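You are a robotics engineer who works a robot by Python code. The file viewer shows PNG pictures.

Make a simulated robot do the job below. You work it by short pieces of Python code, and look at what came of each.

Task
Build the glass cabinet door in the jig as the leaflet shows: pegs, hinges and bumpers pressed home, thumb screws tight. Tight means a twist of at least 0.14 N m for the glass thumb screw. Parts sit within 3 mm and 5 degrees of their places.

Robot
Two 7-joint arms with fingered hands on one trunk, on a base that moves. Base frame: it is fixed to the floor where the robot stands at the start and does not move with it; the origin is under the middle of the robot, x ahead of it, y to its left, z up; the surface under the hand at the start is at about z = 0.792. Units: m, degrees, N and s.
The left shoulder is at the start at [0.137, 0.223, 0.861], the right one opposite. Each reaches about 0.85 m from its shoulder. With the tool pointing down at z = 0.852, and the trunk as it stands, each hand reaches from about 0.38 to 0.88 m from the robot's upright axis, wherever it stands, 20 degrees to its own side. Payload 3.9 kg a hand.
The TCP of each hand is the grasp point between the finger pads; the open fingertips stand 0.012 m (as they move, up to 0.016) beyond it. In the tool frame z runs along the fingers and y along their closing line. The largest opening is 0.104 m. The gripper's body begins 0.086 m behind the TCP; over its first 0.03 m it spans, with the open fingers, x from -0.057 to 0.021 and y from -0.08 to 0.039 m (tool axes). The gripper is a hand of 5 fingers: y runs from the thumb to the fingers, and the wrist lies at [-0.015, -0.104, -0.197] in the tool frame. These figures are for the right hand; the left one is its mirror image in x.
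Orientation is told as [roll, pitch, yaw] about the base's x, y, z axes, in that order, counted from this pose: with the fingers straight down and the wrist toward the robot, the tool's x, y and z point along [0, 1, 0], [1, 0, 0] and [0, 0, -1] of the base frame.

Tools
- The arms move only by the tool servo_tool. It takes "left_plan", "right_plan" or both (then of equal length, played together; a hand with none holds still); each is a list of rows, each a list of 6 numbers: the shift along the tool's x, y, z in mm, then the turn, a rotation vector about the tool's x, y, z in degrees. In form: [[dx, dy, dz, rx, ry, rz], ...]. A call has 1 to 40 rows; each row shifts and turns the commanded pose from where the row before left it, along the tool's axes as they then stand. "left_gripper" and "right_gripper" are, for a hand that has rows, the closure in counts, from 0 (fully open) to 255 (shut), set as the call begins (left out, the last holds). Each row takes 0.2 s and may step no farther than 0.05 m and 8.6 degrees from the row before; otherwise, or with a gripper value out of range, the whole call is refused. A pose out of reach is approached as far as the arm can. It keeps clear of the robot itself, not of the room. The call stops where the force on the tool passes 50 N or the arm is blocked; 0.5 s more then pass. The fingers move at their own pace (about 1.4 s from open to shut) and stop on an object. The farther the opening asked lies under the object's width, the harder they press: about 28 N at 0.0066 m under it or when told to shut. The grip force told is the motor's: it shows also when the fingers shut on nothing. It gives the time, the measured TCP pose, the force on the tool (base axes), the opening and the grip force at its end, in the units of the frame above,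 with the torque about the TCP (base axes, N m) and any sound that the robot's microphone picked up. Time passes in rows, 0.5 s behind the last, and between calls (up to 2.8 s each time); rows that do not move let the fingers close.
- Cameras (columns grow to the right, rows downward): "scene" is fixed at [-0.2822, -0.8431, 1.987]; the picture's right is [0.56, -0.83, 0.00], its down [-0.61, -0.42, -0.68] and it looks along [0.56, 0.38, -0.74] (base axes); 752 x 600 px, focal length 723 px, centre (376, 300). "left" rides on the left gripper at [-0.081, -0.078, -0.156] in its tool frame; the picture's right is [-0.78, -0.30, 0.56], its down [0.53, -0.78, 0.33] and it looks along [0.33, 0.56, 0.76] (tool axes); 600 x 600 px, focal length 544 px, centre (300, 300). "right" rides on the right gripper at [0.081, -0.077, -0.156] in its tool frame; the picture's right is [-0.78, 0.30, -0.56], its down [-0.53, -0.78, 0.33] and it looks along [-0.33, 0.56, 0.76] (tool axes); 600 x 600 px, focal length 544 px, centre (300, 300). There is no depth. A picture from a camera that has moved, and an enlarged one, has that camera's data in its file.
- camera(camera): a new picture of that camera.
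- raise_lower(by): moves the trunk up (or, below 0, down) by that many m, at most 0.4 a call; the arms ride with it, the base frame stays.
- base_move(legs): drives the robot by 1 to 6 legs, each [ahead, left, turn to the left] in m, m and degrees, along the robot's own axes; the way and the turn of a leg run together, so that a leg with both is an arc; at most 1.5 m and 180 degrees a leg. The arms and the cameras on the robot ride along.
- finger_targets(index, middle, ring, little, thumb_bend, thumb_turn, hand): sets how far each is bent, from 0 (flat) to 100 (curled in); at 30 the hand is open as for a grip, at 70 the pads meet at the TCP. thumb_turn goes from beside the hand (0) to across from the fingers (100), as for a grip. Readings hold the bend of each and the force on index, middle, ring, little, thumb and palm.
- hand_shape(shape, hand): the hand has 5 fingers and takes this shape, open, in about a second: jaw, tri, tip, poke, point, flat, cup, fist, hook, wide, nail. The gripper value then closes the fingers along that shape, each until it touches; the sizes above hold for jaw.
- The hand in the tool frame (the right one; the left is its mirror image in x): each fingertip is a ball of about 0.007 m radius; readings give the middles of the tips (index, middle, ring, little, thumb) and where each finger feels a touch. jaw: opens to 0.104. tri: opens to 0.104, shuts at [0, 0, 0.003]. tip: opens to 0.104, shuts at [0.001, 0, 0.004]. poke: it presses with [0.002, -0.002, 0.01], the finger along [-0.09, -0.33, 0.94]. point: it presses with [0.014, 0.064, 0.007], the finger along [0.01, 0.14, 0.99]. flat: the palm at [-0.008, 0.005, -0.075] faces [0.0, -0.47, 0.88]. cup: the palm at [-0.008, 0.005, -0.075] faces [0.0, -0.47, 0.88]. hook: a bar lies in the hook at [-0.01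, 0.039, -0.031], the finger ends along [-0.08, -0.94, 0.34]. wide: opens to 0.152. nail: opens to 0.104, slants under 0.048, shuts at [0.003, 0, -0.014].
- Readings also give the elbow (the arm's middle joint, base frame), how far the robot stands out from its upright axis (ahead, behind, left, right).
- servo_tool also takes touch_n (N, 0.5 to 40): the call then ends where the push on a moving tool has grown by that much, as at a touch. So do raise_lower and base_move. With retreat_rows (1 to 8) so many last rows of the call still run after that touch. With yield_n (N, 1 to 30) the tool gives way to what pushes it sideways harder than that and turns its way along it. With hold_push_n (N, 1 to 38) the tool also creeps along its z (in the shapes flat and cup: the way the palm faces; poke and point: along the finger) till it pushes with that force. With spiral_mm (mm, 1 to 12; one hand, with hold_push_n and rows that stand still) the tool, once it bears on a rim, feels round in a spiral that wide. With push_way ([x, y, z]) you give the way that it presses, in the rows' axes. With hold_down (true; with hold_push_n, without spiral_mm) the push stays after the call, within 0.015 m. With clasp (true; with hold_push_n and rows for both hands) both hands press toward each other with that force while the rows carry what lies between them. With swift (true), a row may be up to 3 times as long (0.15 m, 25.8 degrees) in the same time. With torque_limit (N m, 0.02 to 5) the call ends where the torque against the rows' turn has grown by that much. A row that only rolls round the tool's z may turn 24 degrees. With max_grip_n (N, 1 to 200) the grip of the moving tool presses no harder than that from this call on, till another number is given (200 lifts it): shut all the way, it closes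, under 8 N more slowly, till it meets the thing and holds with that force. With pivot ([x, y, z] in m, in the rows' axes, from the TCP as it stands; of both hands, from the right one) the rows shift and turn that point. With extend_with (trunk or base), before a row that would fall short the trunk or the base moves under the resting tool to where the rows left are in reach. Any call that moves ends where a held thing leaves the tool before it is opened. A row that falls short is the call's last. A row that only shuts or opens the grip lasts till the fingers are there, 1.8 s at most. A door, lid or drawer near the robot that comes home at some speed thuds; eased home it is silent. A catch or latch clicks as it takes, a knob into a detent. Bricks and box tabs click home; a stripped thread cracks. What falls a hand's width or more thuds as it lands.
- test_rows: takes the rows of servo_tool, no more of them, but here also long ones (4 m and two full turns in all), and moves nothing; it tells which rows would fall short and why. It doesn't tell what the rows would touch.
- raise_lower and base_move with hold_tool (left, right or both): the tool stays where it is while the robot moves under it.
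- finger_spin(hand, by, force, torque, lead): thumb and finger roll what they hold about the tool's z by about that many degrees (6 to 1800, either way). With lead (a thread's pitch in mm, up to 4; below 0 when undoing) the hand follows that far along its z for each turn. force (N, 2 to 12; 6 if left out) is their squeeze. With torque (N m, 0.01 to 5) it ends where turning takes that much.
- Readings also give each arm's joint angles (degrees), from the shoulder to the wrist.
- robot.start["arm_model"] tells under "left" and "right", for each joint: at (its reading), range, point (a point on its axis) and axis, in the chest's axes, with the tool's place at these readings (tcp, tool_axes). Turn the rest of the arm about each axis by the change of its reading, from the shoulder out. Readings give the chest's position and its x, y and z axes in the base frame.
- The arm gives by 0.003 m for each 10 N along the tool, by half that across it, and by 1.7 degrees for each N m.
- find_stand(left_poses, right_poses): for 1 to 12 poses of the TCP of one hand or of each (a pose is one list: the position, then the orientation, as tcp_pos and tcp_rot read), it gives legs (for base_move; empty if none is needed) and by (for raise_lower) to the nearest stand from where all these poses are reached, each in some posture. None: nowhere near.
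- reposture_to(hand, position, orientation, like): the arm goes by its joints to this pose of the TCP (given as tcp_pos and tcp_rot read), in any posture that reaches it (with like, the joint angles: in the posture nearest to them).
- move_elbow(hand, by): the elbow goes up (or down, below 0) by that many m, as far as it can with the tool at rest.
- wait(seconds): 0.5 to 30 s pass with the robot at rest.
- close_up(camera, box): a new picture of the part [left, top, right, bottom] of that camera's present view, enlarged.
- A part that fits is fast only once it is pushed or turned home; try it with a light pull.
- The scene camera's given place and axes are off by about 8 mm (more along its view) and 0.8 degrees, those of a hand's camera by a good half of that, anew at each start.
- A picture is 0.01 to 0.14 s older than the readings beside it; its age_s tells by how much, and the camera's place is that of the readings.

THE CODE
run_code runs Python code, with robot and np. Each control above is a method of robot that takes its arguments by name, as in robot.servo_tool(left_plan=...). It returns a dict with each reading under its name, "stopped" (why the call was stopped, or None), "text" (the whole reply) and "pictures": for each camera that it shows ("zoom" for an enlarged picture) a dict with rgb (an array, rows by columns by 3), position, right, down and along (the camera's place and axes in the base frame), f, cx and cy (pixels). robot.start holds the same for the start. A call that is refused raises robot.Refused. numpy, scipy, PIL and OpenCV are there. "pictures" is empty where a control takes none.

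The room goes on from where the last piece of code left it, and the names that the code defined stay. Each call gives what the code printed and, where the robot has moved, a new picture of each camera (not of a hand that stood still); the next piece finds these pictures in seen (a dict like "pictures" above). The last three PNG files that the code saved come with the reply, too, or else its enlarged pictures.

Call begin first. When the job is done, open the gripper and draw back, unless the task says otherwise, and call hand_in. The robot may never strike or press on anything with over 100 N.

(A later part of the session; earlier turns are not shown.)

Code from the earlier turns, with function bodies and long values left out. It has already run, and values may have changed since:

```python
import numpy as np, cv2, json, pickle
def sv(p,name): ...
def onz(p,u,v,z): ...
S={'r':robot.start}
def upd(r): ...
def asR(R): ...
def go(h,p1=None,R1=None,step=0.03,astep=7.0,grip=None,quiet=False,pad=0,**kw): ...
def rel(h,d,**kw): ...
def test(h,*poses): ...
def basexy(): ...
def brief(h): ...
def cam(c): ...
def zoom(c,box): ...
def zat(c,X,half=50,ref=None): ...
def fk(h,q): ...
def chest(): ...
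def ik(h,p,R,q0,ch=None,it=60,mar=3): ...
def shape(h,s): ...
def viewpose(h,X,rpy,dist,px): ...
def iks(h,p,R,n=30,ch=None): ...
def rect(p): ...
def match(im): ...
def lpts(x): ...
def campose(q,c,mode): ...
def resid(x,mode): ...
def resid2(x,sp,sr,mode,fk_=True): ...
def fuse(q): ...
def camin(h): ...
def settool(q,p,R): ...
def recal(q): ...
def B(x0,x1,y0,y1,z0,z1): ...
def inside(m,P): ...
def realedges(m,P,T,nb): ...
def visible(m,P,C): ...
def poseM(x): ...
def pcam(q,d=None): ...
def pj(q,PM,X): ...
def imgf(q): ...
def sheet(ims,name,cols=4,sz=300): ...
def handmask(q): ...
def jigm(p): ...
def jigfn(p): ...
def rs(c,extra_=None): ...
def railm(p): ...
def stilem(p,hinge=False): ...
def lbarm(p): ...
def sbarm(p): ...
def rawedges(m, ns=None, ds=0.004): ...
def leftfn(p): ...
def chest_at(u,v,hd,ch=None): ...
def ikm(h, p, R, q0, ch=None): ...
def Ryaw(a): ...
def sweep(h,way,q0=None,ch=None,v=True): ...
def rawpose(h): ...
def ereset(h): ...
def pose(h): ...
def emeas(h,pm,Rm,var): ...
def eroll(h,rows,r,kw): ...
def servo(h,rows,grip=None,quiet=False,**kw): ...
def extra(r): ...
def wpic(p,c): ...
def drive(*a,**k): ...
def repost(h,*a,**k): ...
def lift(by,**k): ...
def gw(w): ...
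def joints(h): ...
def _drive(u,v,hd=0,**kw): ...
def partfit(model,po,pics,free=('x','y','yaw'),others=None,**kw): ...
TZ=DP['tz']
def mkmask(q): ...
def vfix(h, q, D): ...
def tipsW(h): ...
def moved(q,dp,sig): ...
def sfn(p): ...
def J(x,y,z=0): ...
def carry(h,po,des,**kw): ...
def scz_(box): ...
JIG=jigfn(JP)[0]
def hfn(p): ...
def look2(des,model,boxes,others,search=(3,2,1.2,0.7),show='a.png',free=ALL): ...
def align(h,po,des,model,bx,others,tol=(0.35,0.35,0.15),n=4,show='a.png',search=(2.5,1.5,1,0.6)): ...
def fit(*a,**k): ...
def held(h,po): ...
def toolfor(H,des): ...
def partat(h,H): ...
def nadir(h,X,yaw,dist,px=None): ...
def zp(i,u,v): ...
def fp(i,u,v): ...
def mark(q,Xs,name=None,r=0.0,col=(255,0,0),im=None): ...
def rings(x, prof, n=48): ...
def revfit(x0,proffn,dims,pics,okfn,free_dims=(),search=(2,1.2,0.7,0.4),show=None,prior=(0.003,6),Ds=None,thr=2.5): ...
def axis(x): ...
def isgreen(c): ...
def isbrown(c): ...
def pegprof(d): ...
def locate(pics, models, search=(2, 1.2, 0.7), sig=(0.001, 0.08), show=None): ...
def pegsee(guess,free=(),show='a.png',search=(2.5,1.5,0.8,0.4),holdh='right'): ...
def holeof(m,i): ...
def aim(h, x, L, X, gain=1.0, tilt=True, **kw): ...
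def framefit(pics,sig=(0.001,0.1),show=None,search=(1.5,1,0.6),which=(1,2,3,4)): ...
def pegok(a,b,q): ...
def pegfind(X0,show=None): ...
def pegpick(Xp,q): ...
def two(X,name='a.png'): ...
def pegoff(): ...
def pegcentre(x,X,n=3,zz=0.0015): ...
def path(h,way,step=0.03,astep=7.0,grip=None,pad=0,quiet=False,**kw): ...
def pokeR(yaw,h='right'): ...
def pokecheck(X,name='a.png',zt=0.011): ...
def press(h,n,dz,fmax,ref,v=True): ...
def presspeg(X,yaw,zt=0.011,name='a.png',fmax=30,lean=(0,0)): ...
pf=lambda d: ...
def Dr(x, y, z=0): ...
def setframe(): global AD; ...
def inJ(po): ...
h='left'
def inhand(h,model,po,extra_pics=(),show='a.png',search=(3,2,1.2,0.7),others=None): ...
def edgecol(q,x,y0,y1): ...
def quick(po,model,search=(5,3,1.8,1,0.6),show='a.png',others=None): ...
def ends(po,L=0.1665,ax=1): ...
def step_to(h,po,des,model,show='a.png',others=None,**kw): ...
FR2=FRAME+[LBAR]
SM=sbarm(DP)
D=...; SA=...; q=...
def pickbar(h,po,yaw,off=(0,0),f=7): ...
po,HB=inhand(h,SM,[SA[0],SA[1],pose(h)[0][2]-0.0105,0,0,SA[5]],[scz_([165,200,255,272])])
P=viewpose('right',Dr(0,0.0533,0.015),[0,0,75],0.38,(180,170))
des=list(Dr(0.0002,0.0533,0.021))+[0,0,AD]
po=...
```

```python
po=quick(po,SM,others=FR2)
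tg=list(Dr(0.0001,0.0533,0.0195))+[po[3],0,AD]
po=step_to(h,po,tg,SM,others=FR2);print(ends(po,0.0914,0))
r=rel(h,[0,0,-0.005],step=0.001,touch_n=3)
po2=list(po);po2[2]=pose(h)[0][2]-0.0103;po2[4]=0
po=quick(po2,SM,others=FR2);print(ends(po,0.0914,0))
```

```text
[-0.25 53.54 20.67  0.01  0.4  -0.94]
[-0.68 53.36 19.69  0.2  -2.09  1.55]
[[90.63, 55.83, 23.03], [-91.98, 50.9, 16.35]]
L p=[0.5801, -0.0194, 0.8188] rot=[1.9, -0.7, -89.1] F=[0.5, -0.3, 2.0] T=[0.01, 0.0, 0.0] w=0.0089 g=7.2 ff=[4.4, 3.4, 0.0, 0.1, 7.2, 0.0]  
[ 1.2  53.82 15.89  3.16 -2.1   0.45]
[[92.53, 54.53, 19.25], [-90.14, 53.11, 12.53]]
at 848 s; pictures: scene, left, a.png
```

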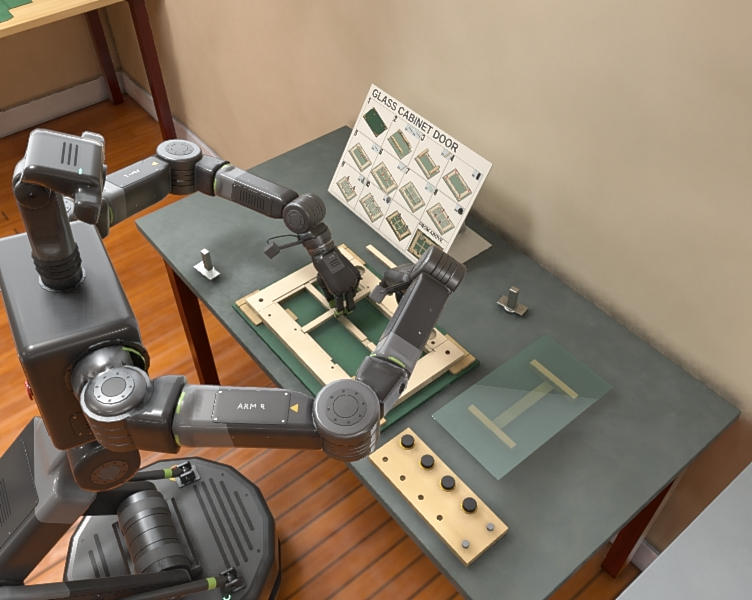

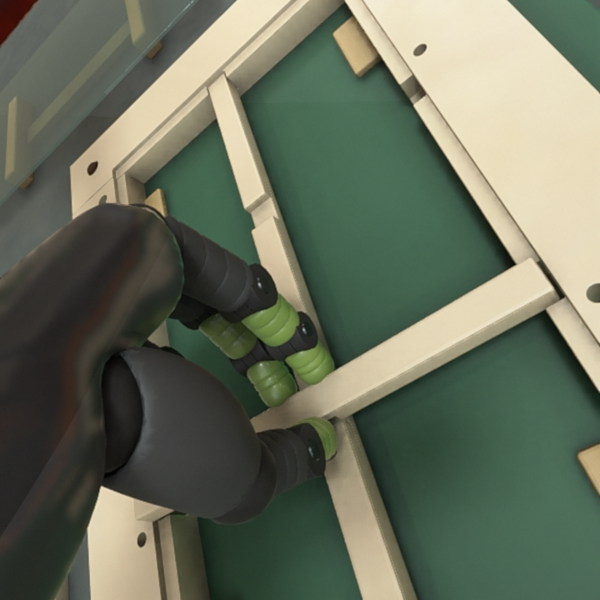

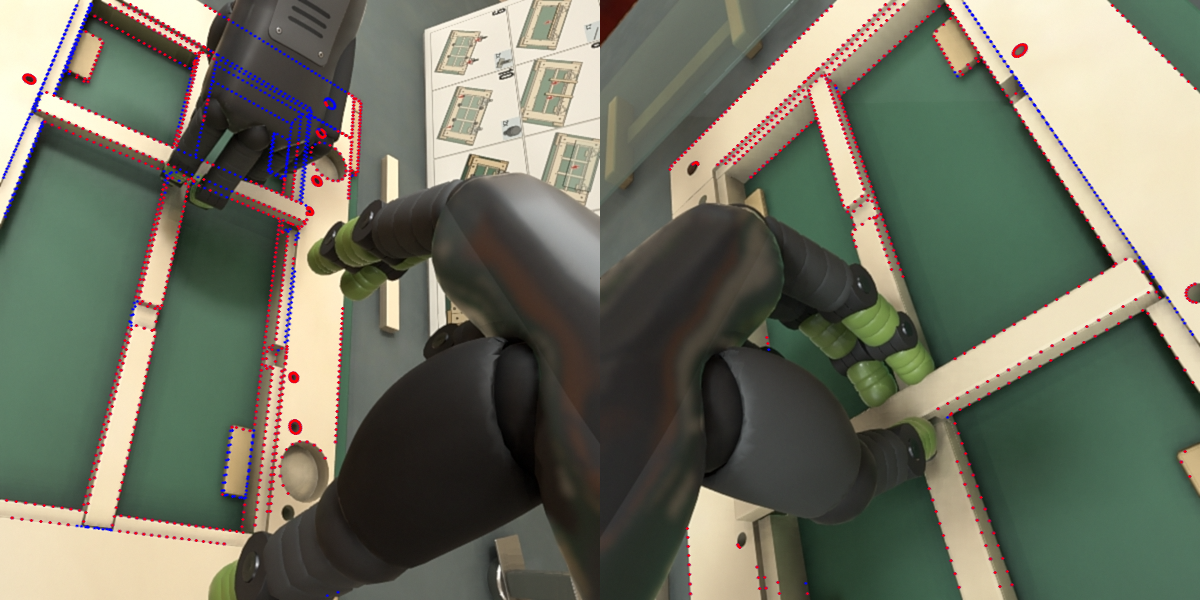

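```python
r=rel(h,[-0.0012,-0.0005,0.0003],step=0.001,pad=1,quiet=True)
r=rel(h,[0,0,-0.001],step=0.001,touch_n=3)
po2=list(po);po2[0]-=0.0012;po2[1]-=0.0005;po2[2]=pose(h)[0][2]-0.0103;po2[4]=-1
po=quick(po2,SM,others=FR2);print(ends(po,0.0914,0),brief(h))
sheet([zoom('right',[250,170,340,260]),zoom('left',[490,230,590,330])],'b.png',2,500)
```

```text
L p=[0.5789, -0.0196, 0.8186] rot=[1.9, -0.6, -89.1] F=[0.3, -0.1, 4.4] T=[0.07, 0.01, 0.01] w=0.0088 g=6.6 ff=[4.6, 3.2, 0.0, 0.1, 9.8, 0.0]  
[-0.77 53.92 15.52  3.51 -1.23  0.25]
[[90.61, 54.31, 17.47], [-92.15, 53.53, 13.56]] L p=[0.5789, -0.0196, 0.8186] rot=[1.9, -0.6, -89.1] F=[0.3, -0.1, 4.4] T=[0.07, 0.01, 0.01] w=0.0088 g=6.6 ff=[4.6, 3.2, 0.0, 0.1, 9.8, 0.0]
at 854 s; pictures: scene, a.png, b.png
```

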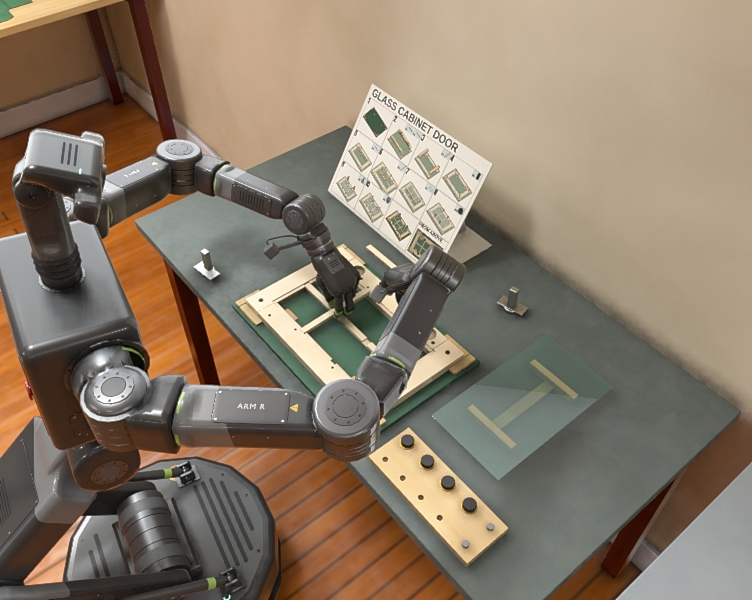

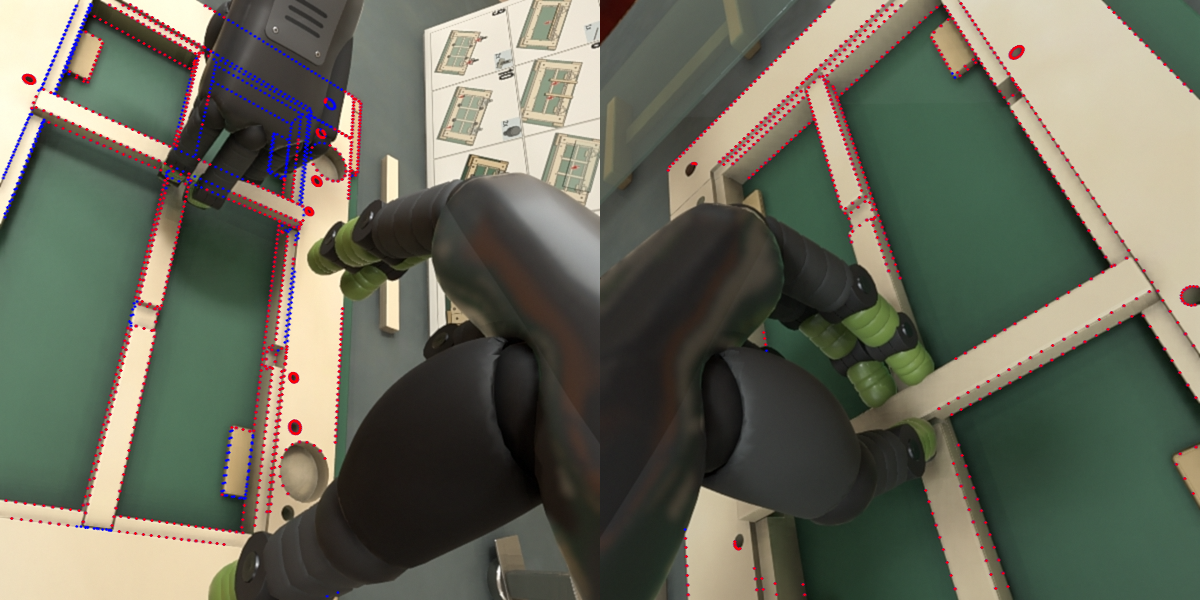

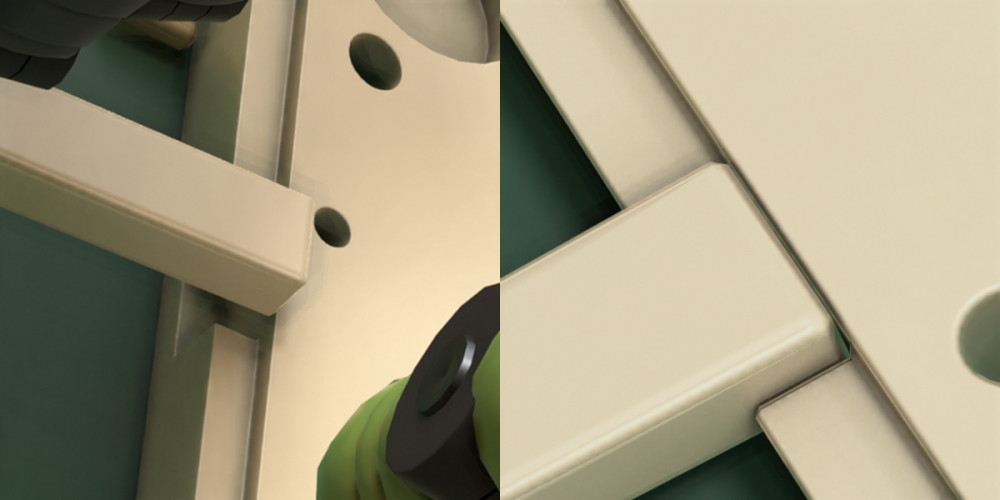

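```python
p,R=pose(h)
go(h,p+[0.0001,-0.0005,0.0006],R,step=0.001,pad=1,quiet=True)
po2=list(po);po2[1]-=0.0005;po2[2]+=0.0004
po=quick(po2,SM,others=FR2);print(ends(po,0.0914,0),brief(h))
tg=list(po);tg[4]+=2.2;tg[3]-=1.5
r=carry(h,po,tg,step=0.001,astep=0.6,pad=1,quiet=True)
po=quick(tg,SM,others=FR2);print(ends(po,0.0914,0),brief(h))
sheet([zoom('right',[250,170,340,260]),zoom('left',[490,230,590,330])],'b.png',2,500)
```

```text
[-0.06 53.44 15.74  1.97 -0.07 -0.62]
[[91.34, 52.46, 15.85], [-91.45, 54.42, 15.63]] L p=[0.579, -0.02, 0.8193] rot=[1.9, -0.5, -89.1] F=[0.3, 0.6, 3.1] T=[0.09, 0.02, -0.01] w=0.0081 g=7.3 ff=[3.4, 2.8, 0.1, 0.0, 9.4, 0.1]
[-0.7  53.58 15.93  1.17  0.33  0.26]
[[90.7, 53.99, 15.41], [-92.09, 53.17, 16.45]] L p=[0.5794, -0.0197, 0.8195] rot=[-0.4, -2.0, -89.1] F=[1.2, -0.2, 3.8] T=[0.03, -0.01, 0.01] w=0.0099 g=6.6 ff=[3.5, 2.9, 0.0, 0.0, 9.5, 0.1]
at 864 s; pictures: scene, a.png, b.png
```

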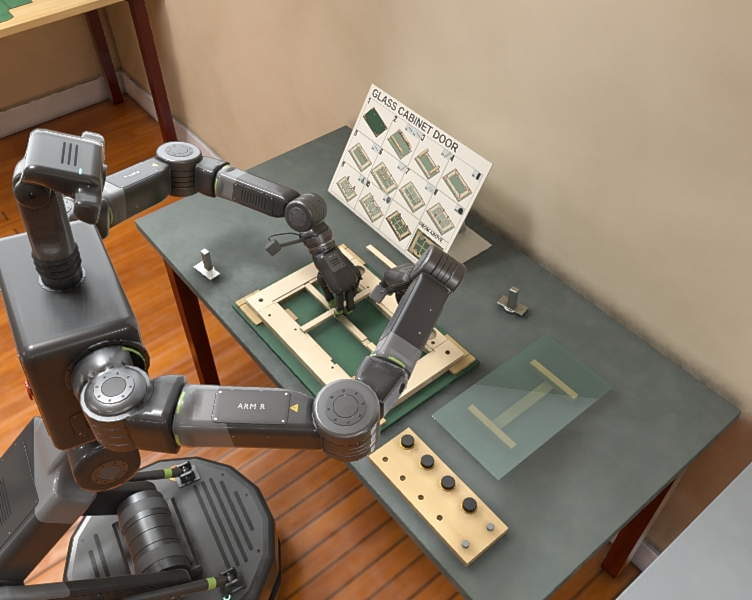

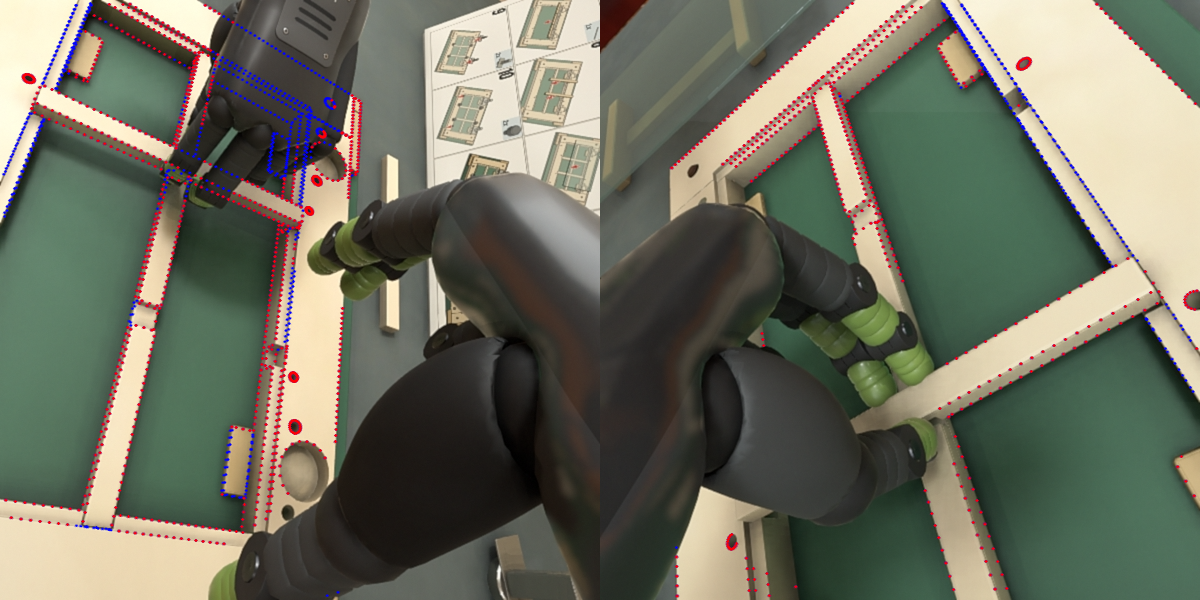

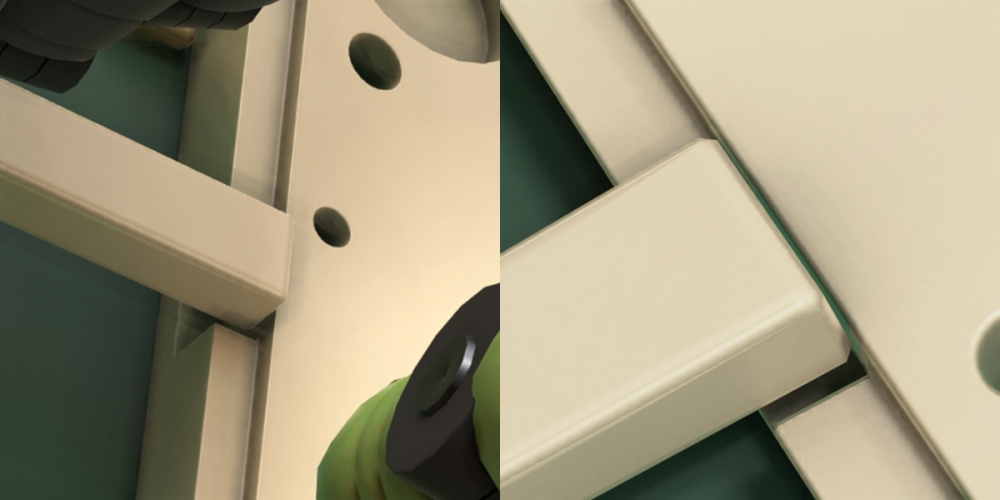

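```python
r=rel(h,[0.0003,-0.0003,0.0004],step=0.001,quiet=True)
r=servo(h,[[0]*6]*3,grip=gw(0.02))
r=rel(h,[0,0,0.03],step=0.008,quiet=True)
best=[]
for z in (0.0055,0.011):
    po=quick(list(Dr(0,0.0533,z))+[0,0,AD],SM,others=FR2,show='a.png' if z<0.01 else None);print(ends(po,0.0914,0))
sheet([zoom('right',[250,170,340,260]),zoom('right',[0,60,90,150])],'b.png',2,500)
```

```text
L p=[0.5798, -0.0201, 0.82] rot=[-0.4, -1.9, -89.1] F=[-0.4, -1.4, 3.8] T=[0.08, 0.01, 0.04] w=0.0191 g=0.0 ff=[0.0, 0.0, 0.0, 0.1, 3.7, 0.0]  
[-2.95 50.89 11.97 -0.74  1.09 -0.97]
[[88.42, 49.34, 10.24], [-94.32, 52.44, 13.7]]
[-0.74 51.56 11.3   0.81  3.36  0.86]
[[90.49, 52.93, 5.93], [-91.97, 50.18, 16.66]]
at 875 s; pictures: scene, left, a.png, b.png
```

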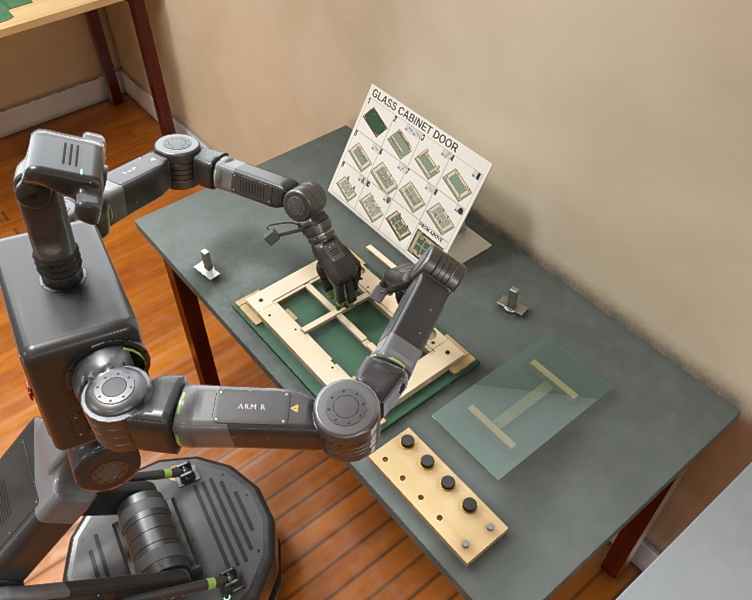

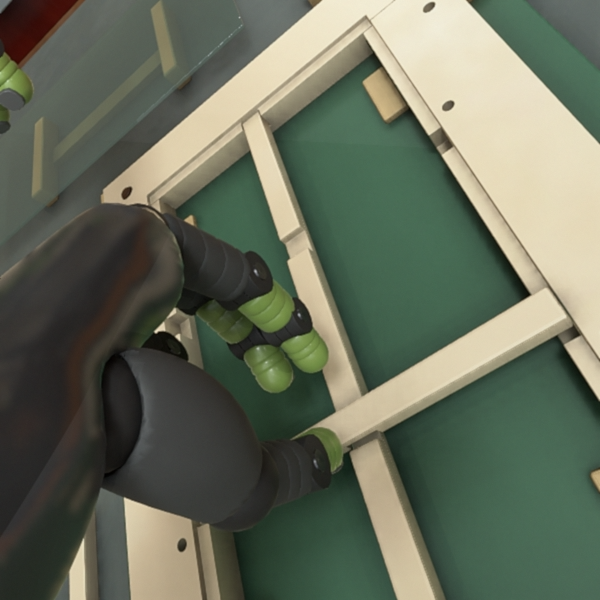

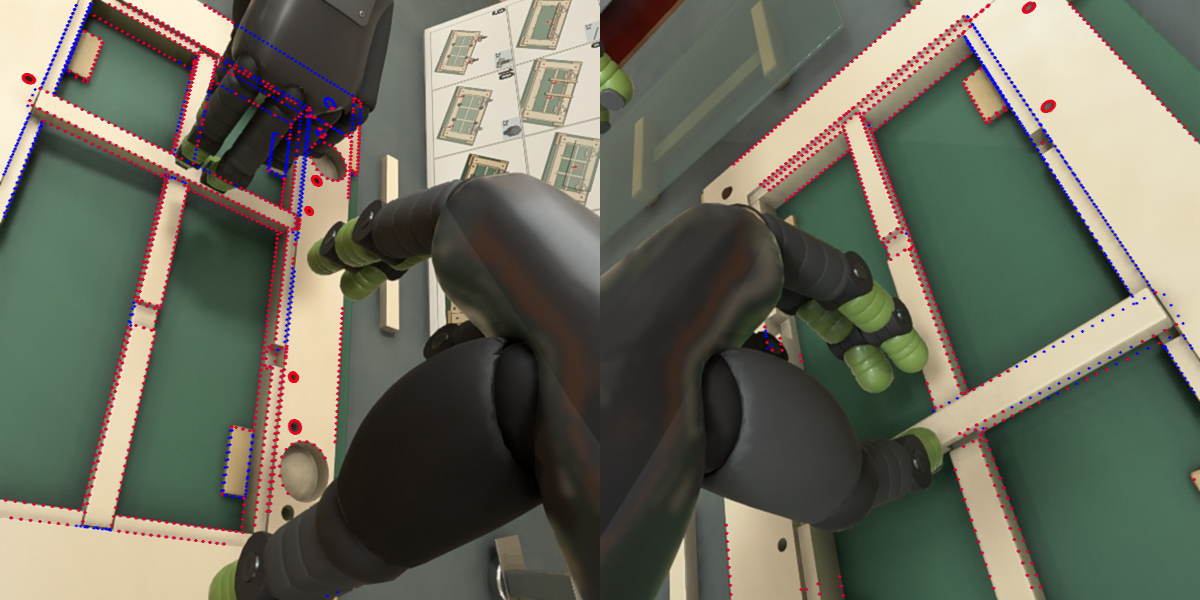

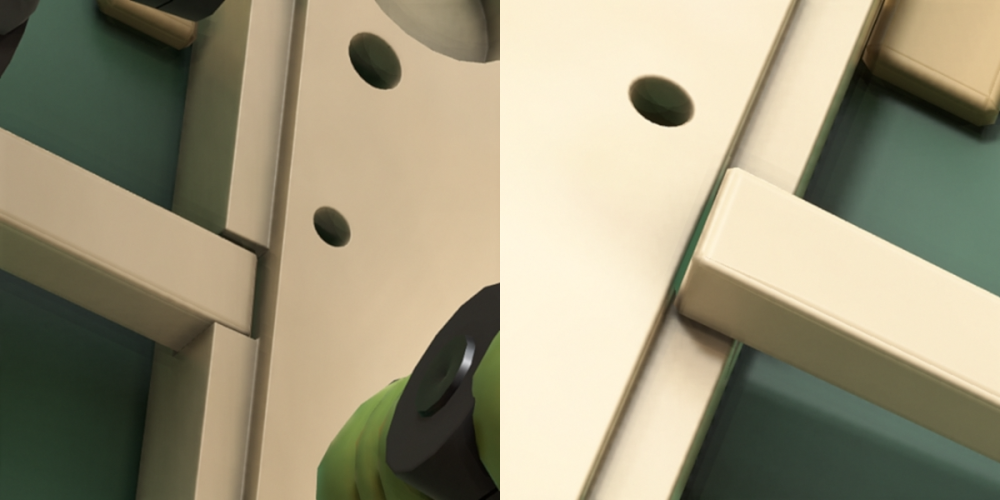

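```python
go(h,Dr(-0.062,0.0505,0.05),[0,0,-90.5],pad=1,quiet=True)
r=go(h,Dr(-0.062,0.0505,0.034),None,step=0.004,pad=1,quiet=True)
q=cam('left');Ds=locate([q],FR2);vfix(h,q,Ds[0]);print(np.round(Ds[0][:3]*1e3,2))
r=go(h,Dr(-0.062,0.0505,0.0235),None,step=0.002,touch_n=3)
print([inJ(list(t)+[0,0,0])[:3].tolist() for t in tipsW(h)[[0,1,4]]])
two(Dr(-0.07,0.0533,0.02))
```

```text
[-0.11 -0.33  0.19]
L p=[0.5168, -0.02, 0.8172] rot=[0.0, 0.0, -90.3] F=[-0.3, 0.2, -0.6] T=[-0.02, 0.03, 0.0] w=0.0191 g=0.1 ff=[0.1, 0.0, 0.1, 0.0, 0.1, 0.1]  
[[-71.13, 33.53, 19.49], [-54.43, 33.07, 20.0], [-62.83, 68.65, 20.62]]
at 884 s; pictures: scene, left, a.png
```

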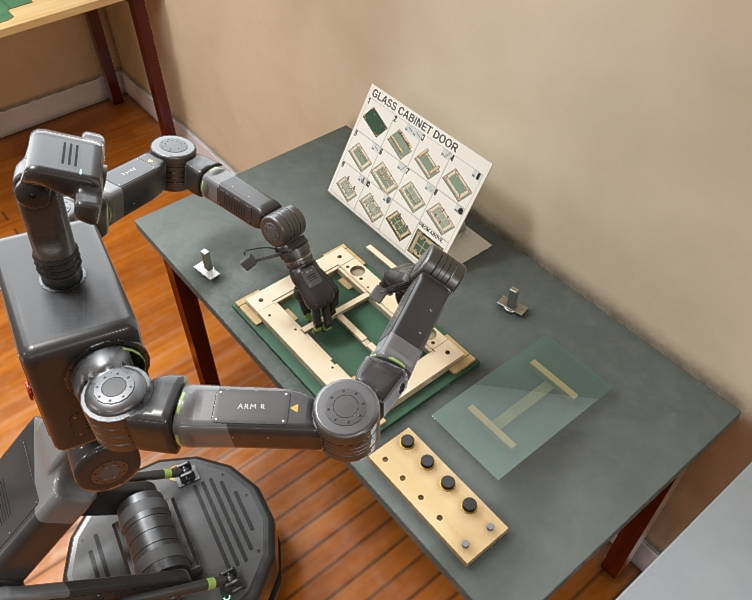

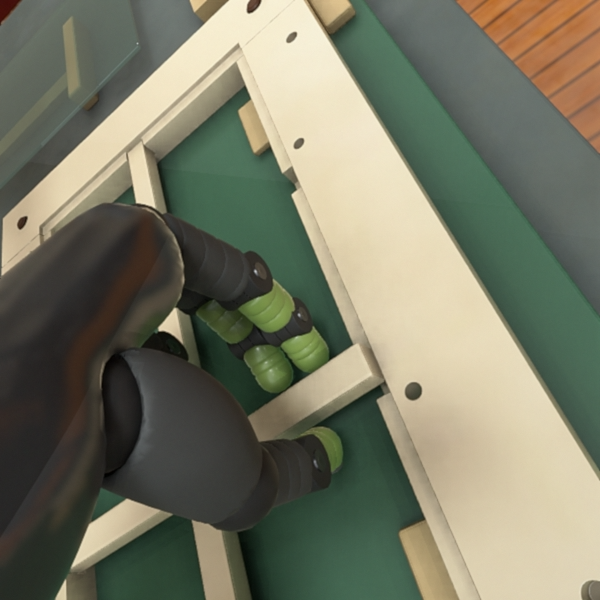

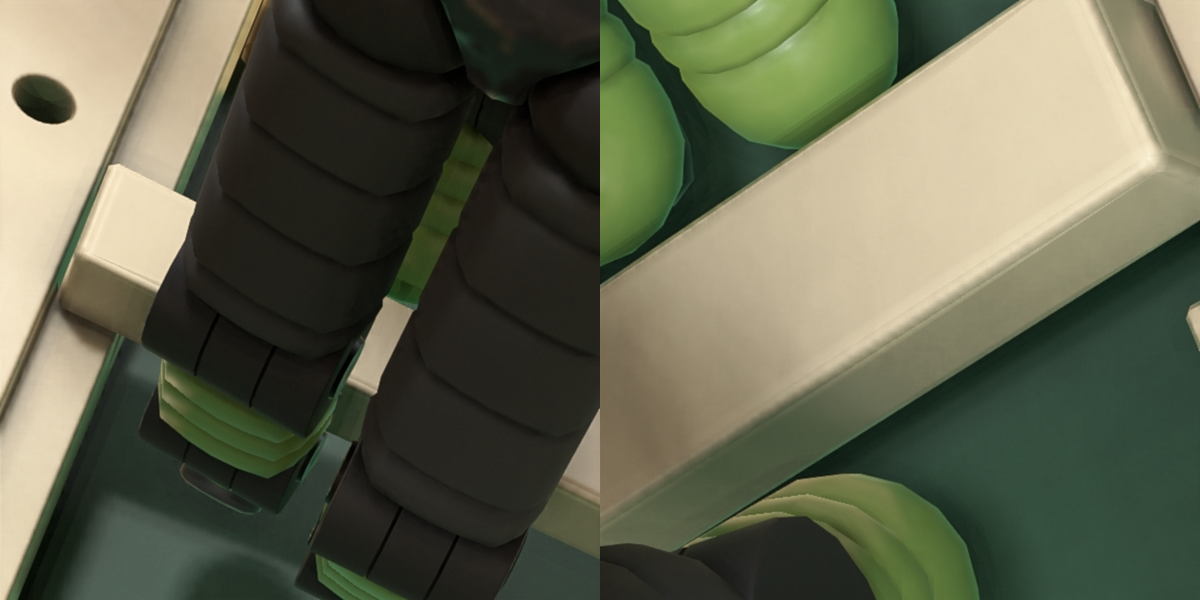

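```python
ims=[]
r=rel(h,[0,0.004,0],step=0.001,touch_n=3,quiet=True)
ims.append(zoom('right',[0,60,90,150]))
for k in range(3):
    r=rel(h,[0,0.0012,0],step=0.0006,touch_n=3,quiet=True);ims.append(zoom('right',[0,60,90,150]));print(brief(h))
    dd=np.abs(ims[-1]['rgb'][150:330,50:140].astype(float)-ims[0]['rgb'][150:330,50:140]).mean();print(dd)
    if r['stopped']:break
sheet(ims,'a.png',len(ims),400)
```

```text
L p=[0.5171, -0.0148, 0.8171] rot=[0.0, 0.0, -90.3] F=[-0.1, -0.4, 0.2] T=[-0.04, -0.0, -0.01] w=0.0191 g=0.1 ff=[0.0, 0.0, 0.1, 0.1, 0.1, 0.1]
15.782345679012346
L p=[0.5171, -0.0136, 0.8172] rot=[0.0, 0.0, -90.3] F=[-0.5, 1.5, 0.3] T=[-0.03, 0.0, 0.01] w=0.0191 g=0.1 ff=[0.0, 0.0, 0.1, 0.1, 0.1, 0.1]
2.083559670781893
L p=[0.5171, -0.0124, 0.8171] rot=[0.0, 0.0, -90.3] F=[-1.0, -0.4, -0.6] T=[0.0, 0.02, 0.0] w=0.0191 g=0.0 ff=[0.0, 0.0, 0.0, 0.1, 0.1, 0.0]
14.658600823045267
at 891 s; pictures: scene, left, a.png
```

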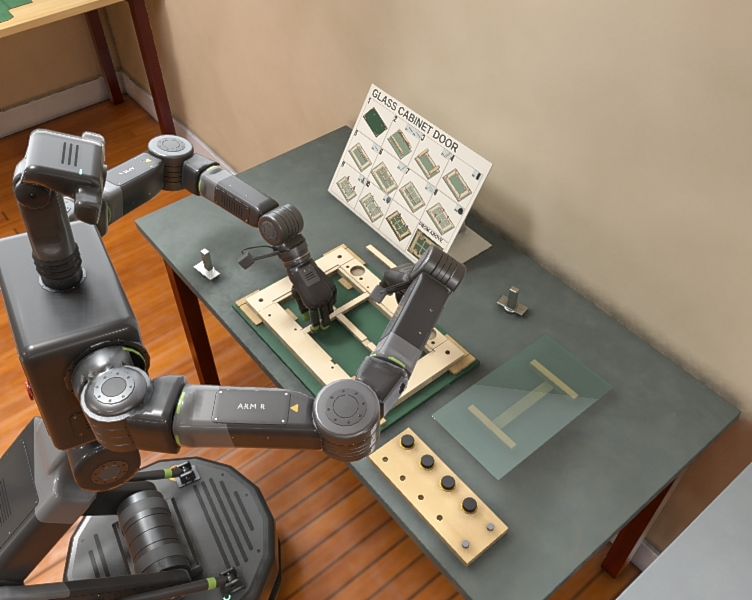

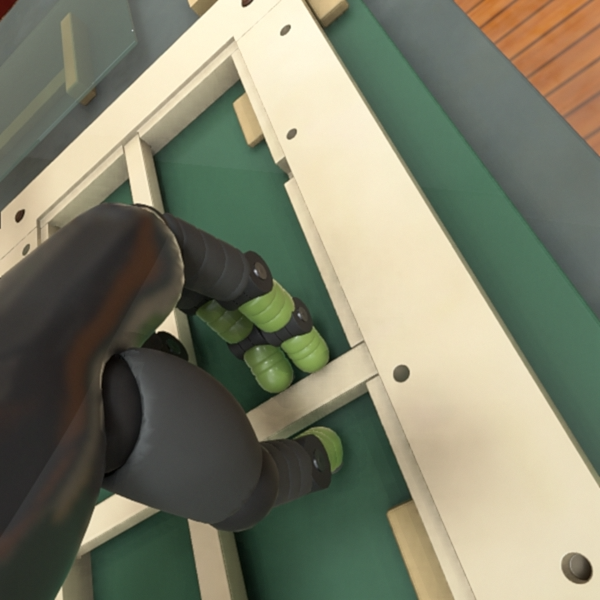

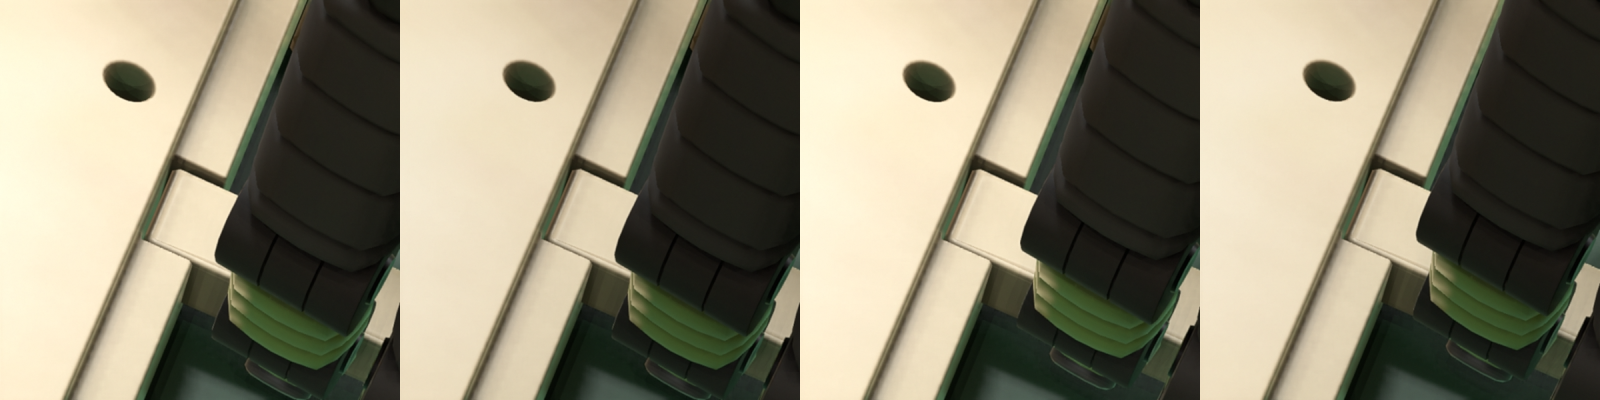

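```python
r=rel(h,[0,-0.002,0.004],step=0.002,quiet=True)
r=path(h,[(Dr(-0.06,0.06,0.08),None),([0.62,0.14,0.90],[0,0,-45])],quiet=True)
po=quick(list(Dr(0,0.0533,0.0055))+[0,0,AD],SM,others=FR2,show='a.png');print(ends(po,0.0914,0))
qr=cam('right');ql=cam('left')
print(onz(qr,(388,155),0.79),onz(qr,(392,331),0.79)) 
SB,D=partfit(SM,[0.779,0.02,TZ,0,0,89.5],[ql,qr],search=(8,5,3,2,1.2,0.7),show='b.png',others=FR2);print(np.round(SB,4));print(JIG[1]['add'])
```

```text
[-0.41 53.02  5.88  0.35  0.06  0.08]
[[90.99, 53.15, 5.78], [-91.81, 52.89, 5.98]]
Traceback (most recent call last):
  File "code138", line 5, in <module>
    print(onz(qr,(388,155),0.79),onz(qr,(392,331),0.79))
          ~~~^^^^^^^^^^^^^^^^^^^
TypeError: onz() missing 1 required positional argument: 'z'
at 900 s; pictures: scene, left, a.png
```

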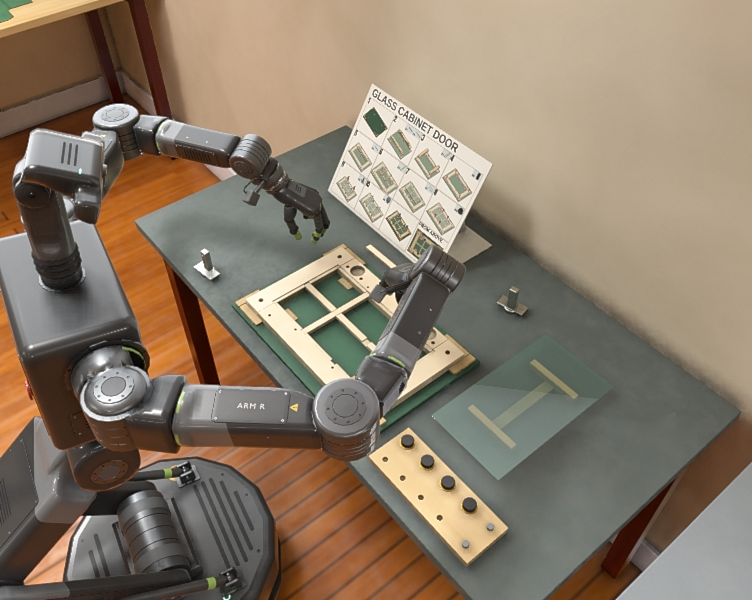

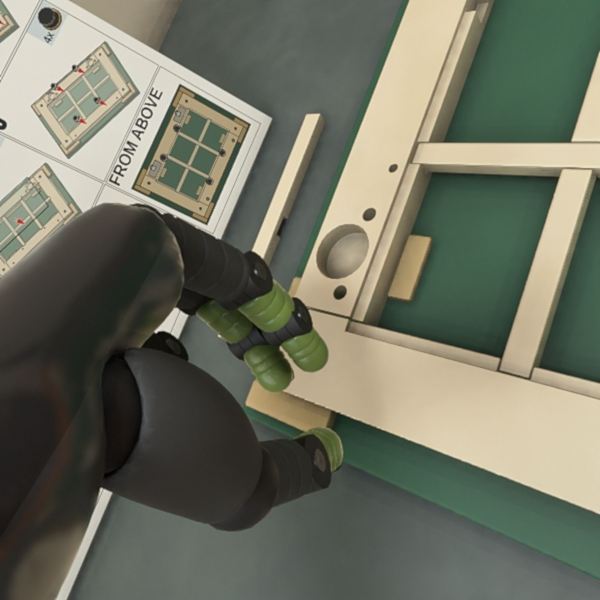

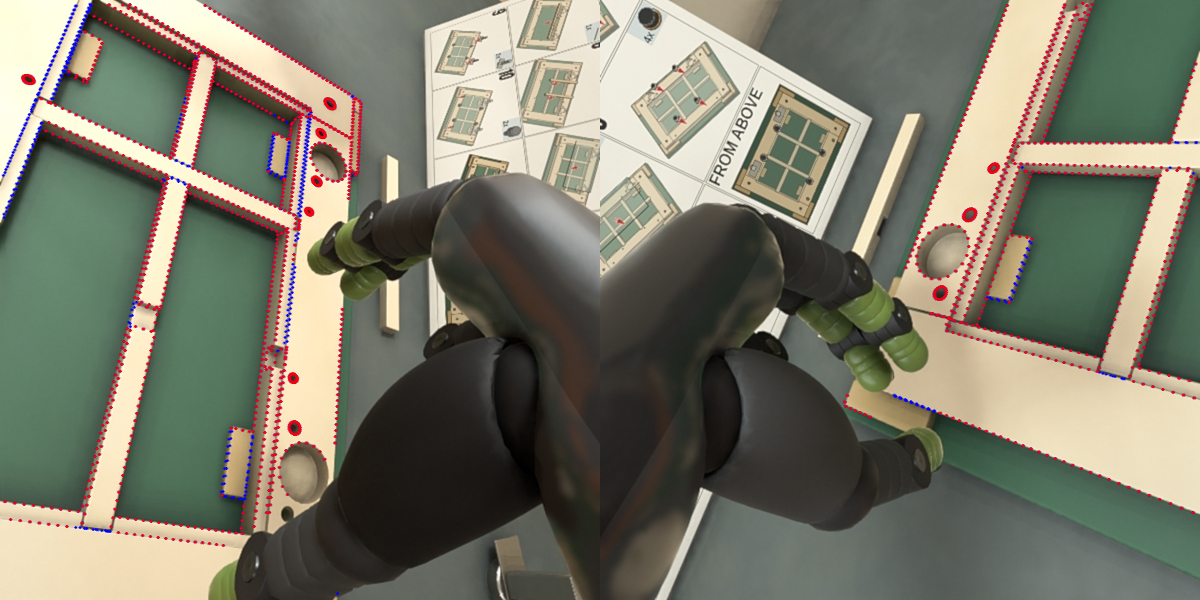

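```python
SBAR1=(list(Dr(-0.0003,0.0531,0.0057))+[0,0,AD],SM);FR3=FR2+[SBAR1]
a=onz(qr,392,156,0.790);b=onz(qr,393,330,0.790);print(a,b,(a+b)/2,np.linalg.norm(a-b))
c=(a+b)/2
SB,D=partfit(SM,[c[0],c[1],TZ,0,0,np.degrees(np.arctan2(a[1]-b[1],a[0]-b[0]))],[ql,qr],search=(5,3,2,1.2,0.7),show='b.png',others=FR3);print(np.round(SB,4));print(np.round(JIG[1]['add'],4),JIG[0])
```

```text
[0.78059678 0.1196802  0.79      ] [ 0.78178657 -0.0656671   0.79      ] [0.78119167 0.02700655 0.79      ] 0.18535112178243154
[ 0.7805  0.0281  0.7816  0.      0.     90.0586]
[[-0.1532 -0.2113  0.     -0.1363 -0.1407  0.005 ]
 [-0.1532 -0.2282  0.     -0.0906 -0.2113  0.005 ]
 [-0.0841 -0.1399  0.     -0.0698 -0.1007  0.0025]
 [-0.1532  0.1407  0.     -0.1363  0.2113  0.005 ]
 [-0.1532  0.2113  0.     -0.0906  0.2282  0.005 ]
 [-0.0841  0.1007  0.     -0.0698  0.1399  0.0025]
 [ 0.1363 -0.2113  0.      0.1532 -0.1407  0.005 ]
 [ 0.0906 -0.2282  0.      0.1532 -0.2113  0.005 ]
 [ 0.0698 -0.1399  0.      0.0841 -0.1007  0.0025]
 [ 0.1363  0.1407  0.      0.1532  0.2113  0.005 ]
 [ 0.0906  0.2113  0.      0.1532  0.2282  0.005 ]
 [ 0.0698  0.1007  0.      0.0841  0.1399  0.0025]] [0.5778664043231682, -0.07158433100124009, 0.7936, 0, 0, -0.5165958989140027]
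at 900 s; pictures: b.png
```

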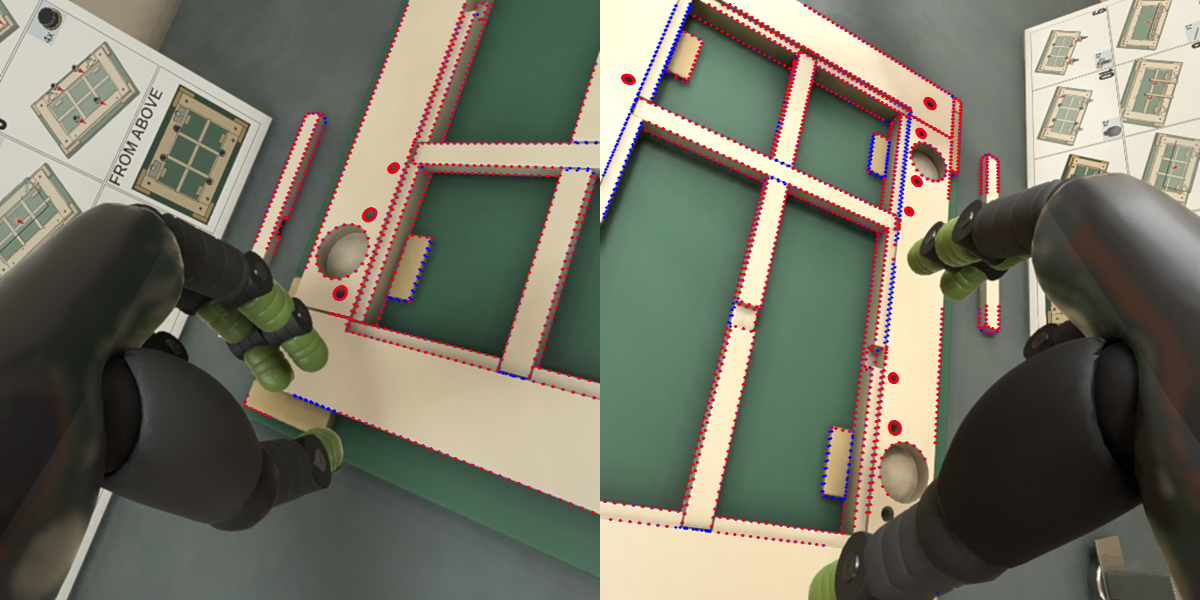

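```python
P=viewpose('right',Dr(0,-0.0533,0.015),[0,0,75],0.38,(180,170))
go('right',P,[0,0,75],quiet=True)
way=[([0.72,0.02,0.87],[0,0,0]),([0.7815,0.003,0.83],[0,0,0]),([0.7815,0.003,0.815],[0,0,0])]
t=test(h,*way,([0.7815,0.003,0.79],[0,0,0]),([0.7815,0.003,0.85],[0,0,0]),([0.62,-0.02,0.85],[0,0,-90]),(Dr(-0.025,-0.0533,0.02),[0,0,-90]))
if 'every row' in t['text']:
    path(h,way[:2],grip=gw(0.026),pad=1);r=go(h,way[2][0],None,step=0.004,touch_n=4)
    q=cam('left');SB,D=partfit(SM,SB,[q],search=(5,3,2,1.2,0.7),show='a.png');print(np.round(SB,4),D)
    sv(scz_([330,200,450,296]),'b.png')
```

```text
test 27 every row is in reach
left fingertips at the last pose, as now bent (base frame): [[0.483, -0.284, 0.81], [0.499, -0.29, 0.81], [0.522, -0.271, 0.869], [0.533, -0.273, 0.876], [0.501, -0.253, 0.811]]
L p=[0.7782, 0.0042, 0.8309] rot=[-0.1, -0.1, -0.1] F=[0.7, -0.9, -0.1] T=[-0.01, -0.02, 0.0] w=0.0234 g=0.0 ff=[0.0, 0.0, 0.0, 0.1, 0.0, 0.0]  
L p=[0.7819, 0.0025, 0.8154] rot=[-0.1, -0.1, -0.1] F=[0.7, -0.4, 0.1] T=[-0.01, -0.03, 0.02] w=0.0234 g=0.1 ff=[0.0, 0.0, 0.0, 0.0, 0.0, 0.1]  
[ 0.7808  0.028   0.7816  0.      0.     90.1238] [[-0.00000067  0.0000001   0.00005444 -0.00004569 -0.0000997  -0.00000028]]
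at 910 s; pictures: scene, right, left, a.png, b.png
```

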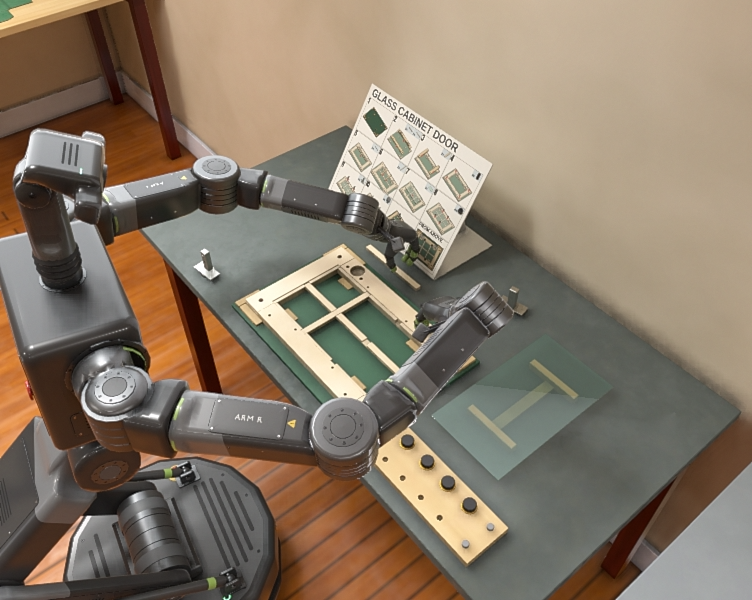

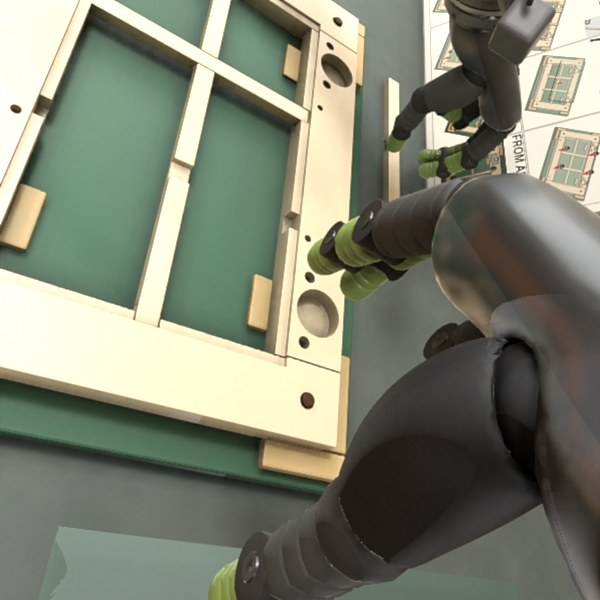

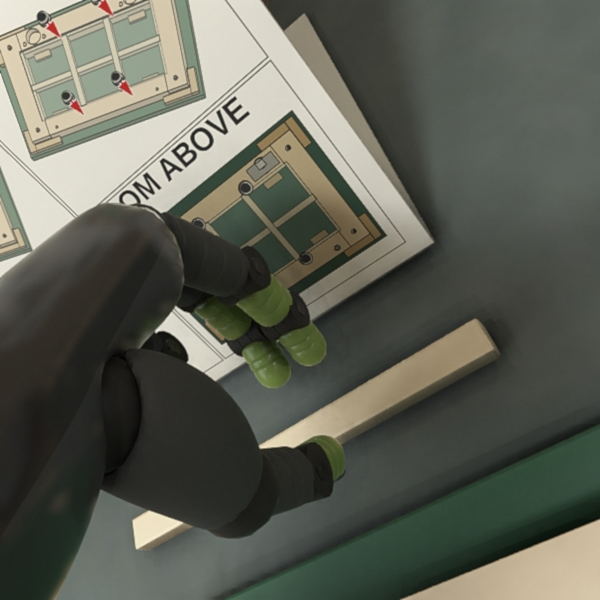

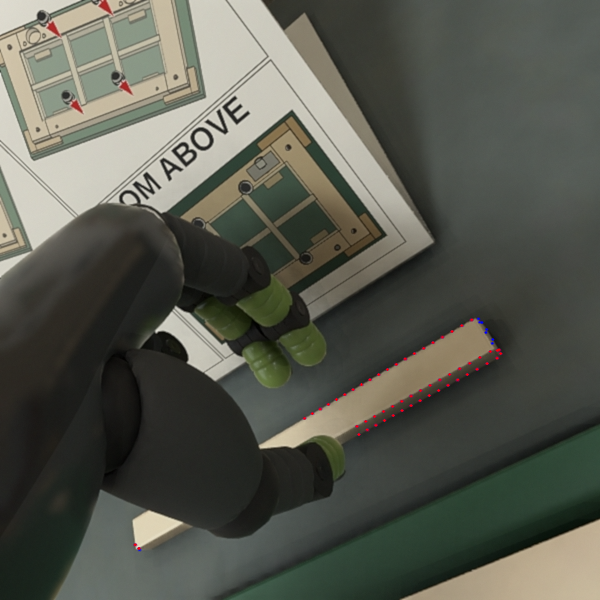

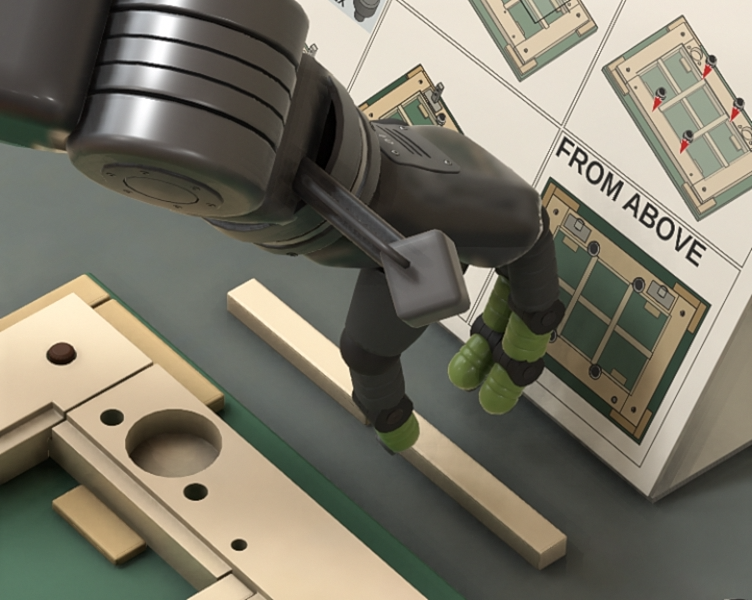

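```python
vfix(h,q,D[0])
pickbar(h,SB,SB[5]-90,off=(-0.025,0),f=7)
po,HB=inhand(h,SM,[SB[0],SB[1],pose(h)[0][2]-0.0105,0,0,SB[5]],[cam('right')])
upd(robot.wait(seconds=3))
po,HB=inhand(h,SM,po,[cam('right')]);print(S['left_touch'])
```

```text
L p=[0.783, 0.0029, 0.7924] rot=[-0.1, 0.0, 0.3] F=[-0.4, 0.4, 1.1] T=[0.01, 0.02, 0.0] w=0.0237 g=0.1 ff=[0.0, 0.0, 0.1, 0.0, 0.6, 0.0] STOP:stopped in row 7 (left hand): the force on the tool changed by as much as was asked; the commanded pose now lies on the row's line, as far along as the tool got stopped in row 7 (left hand): the force on the tool changed by as much as was asked; the commanded pose now lies on the row's line, as far along as the tool got
L p=[0.7833, 0.0027, 0.7923] rot=[-0.1, -0.2, 0.3] F=[-0.9, 0.1, 2.6] T=[0.01, 0.07, -0.03] w=0.0076 g=7.1 ff=[5.4, 3.0, 0.0, 0.0, 9.7, 0.0]  
L p=[0.7826, 0.0021, 0.8037] rot=[-0.0, -0.2, 0.3] F=[-0.5, 0.5, -0.4] T=[-0.01, -0.01, -0.02] w=0.0075 g=6.4 ff=[4.3, 3.2, 0.1, 0.1, 7.3, 0.0]  
[[-0.009, 0.0039, 0.0035], [0.0092, 0.0046, 0.0042], None, None, [0.0003, -0.0091, 0.0024]]
[ 0.7845  0.0259  0.7889 -0.6265 -2.592  89.1377] in hand [23.81  1.99 14.86] [[-0.0091, 0.0091, 0.0043], [0.0092, 0.0099, 0.0029], [0.001, -0.0149, 0.0028]]
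[ 0.7796  0.026   0.7933  2.3408 -1.2165 88.7029] in hand [23.95 -2.91 10.44] [[-0.0085, 0.0093, 0.005], [0.0092, 0.0099, 0.0029], [-0.0002, -0.0156, 0.0023]]
[[-0.0085, 0.0044, 0.005], [0.0088, 0.0052, 0.0041], None, None, [0.0001, -0.0097, 0.0028]]
at 926 s; pictures: scene, left, a.png
```

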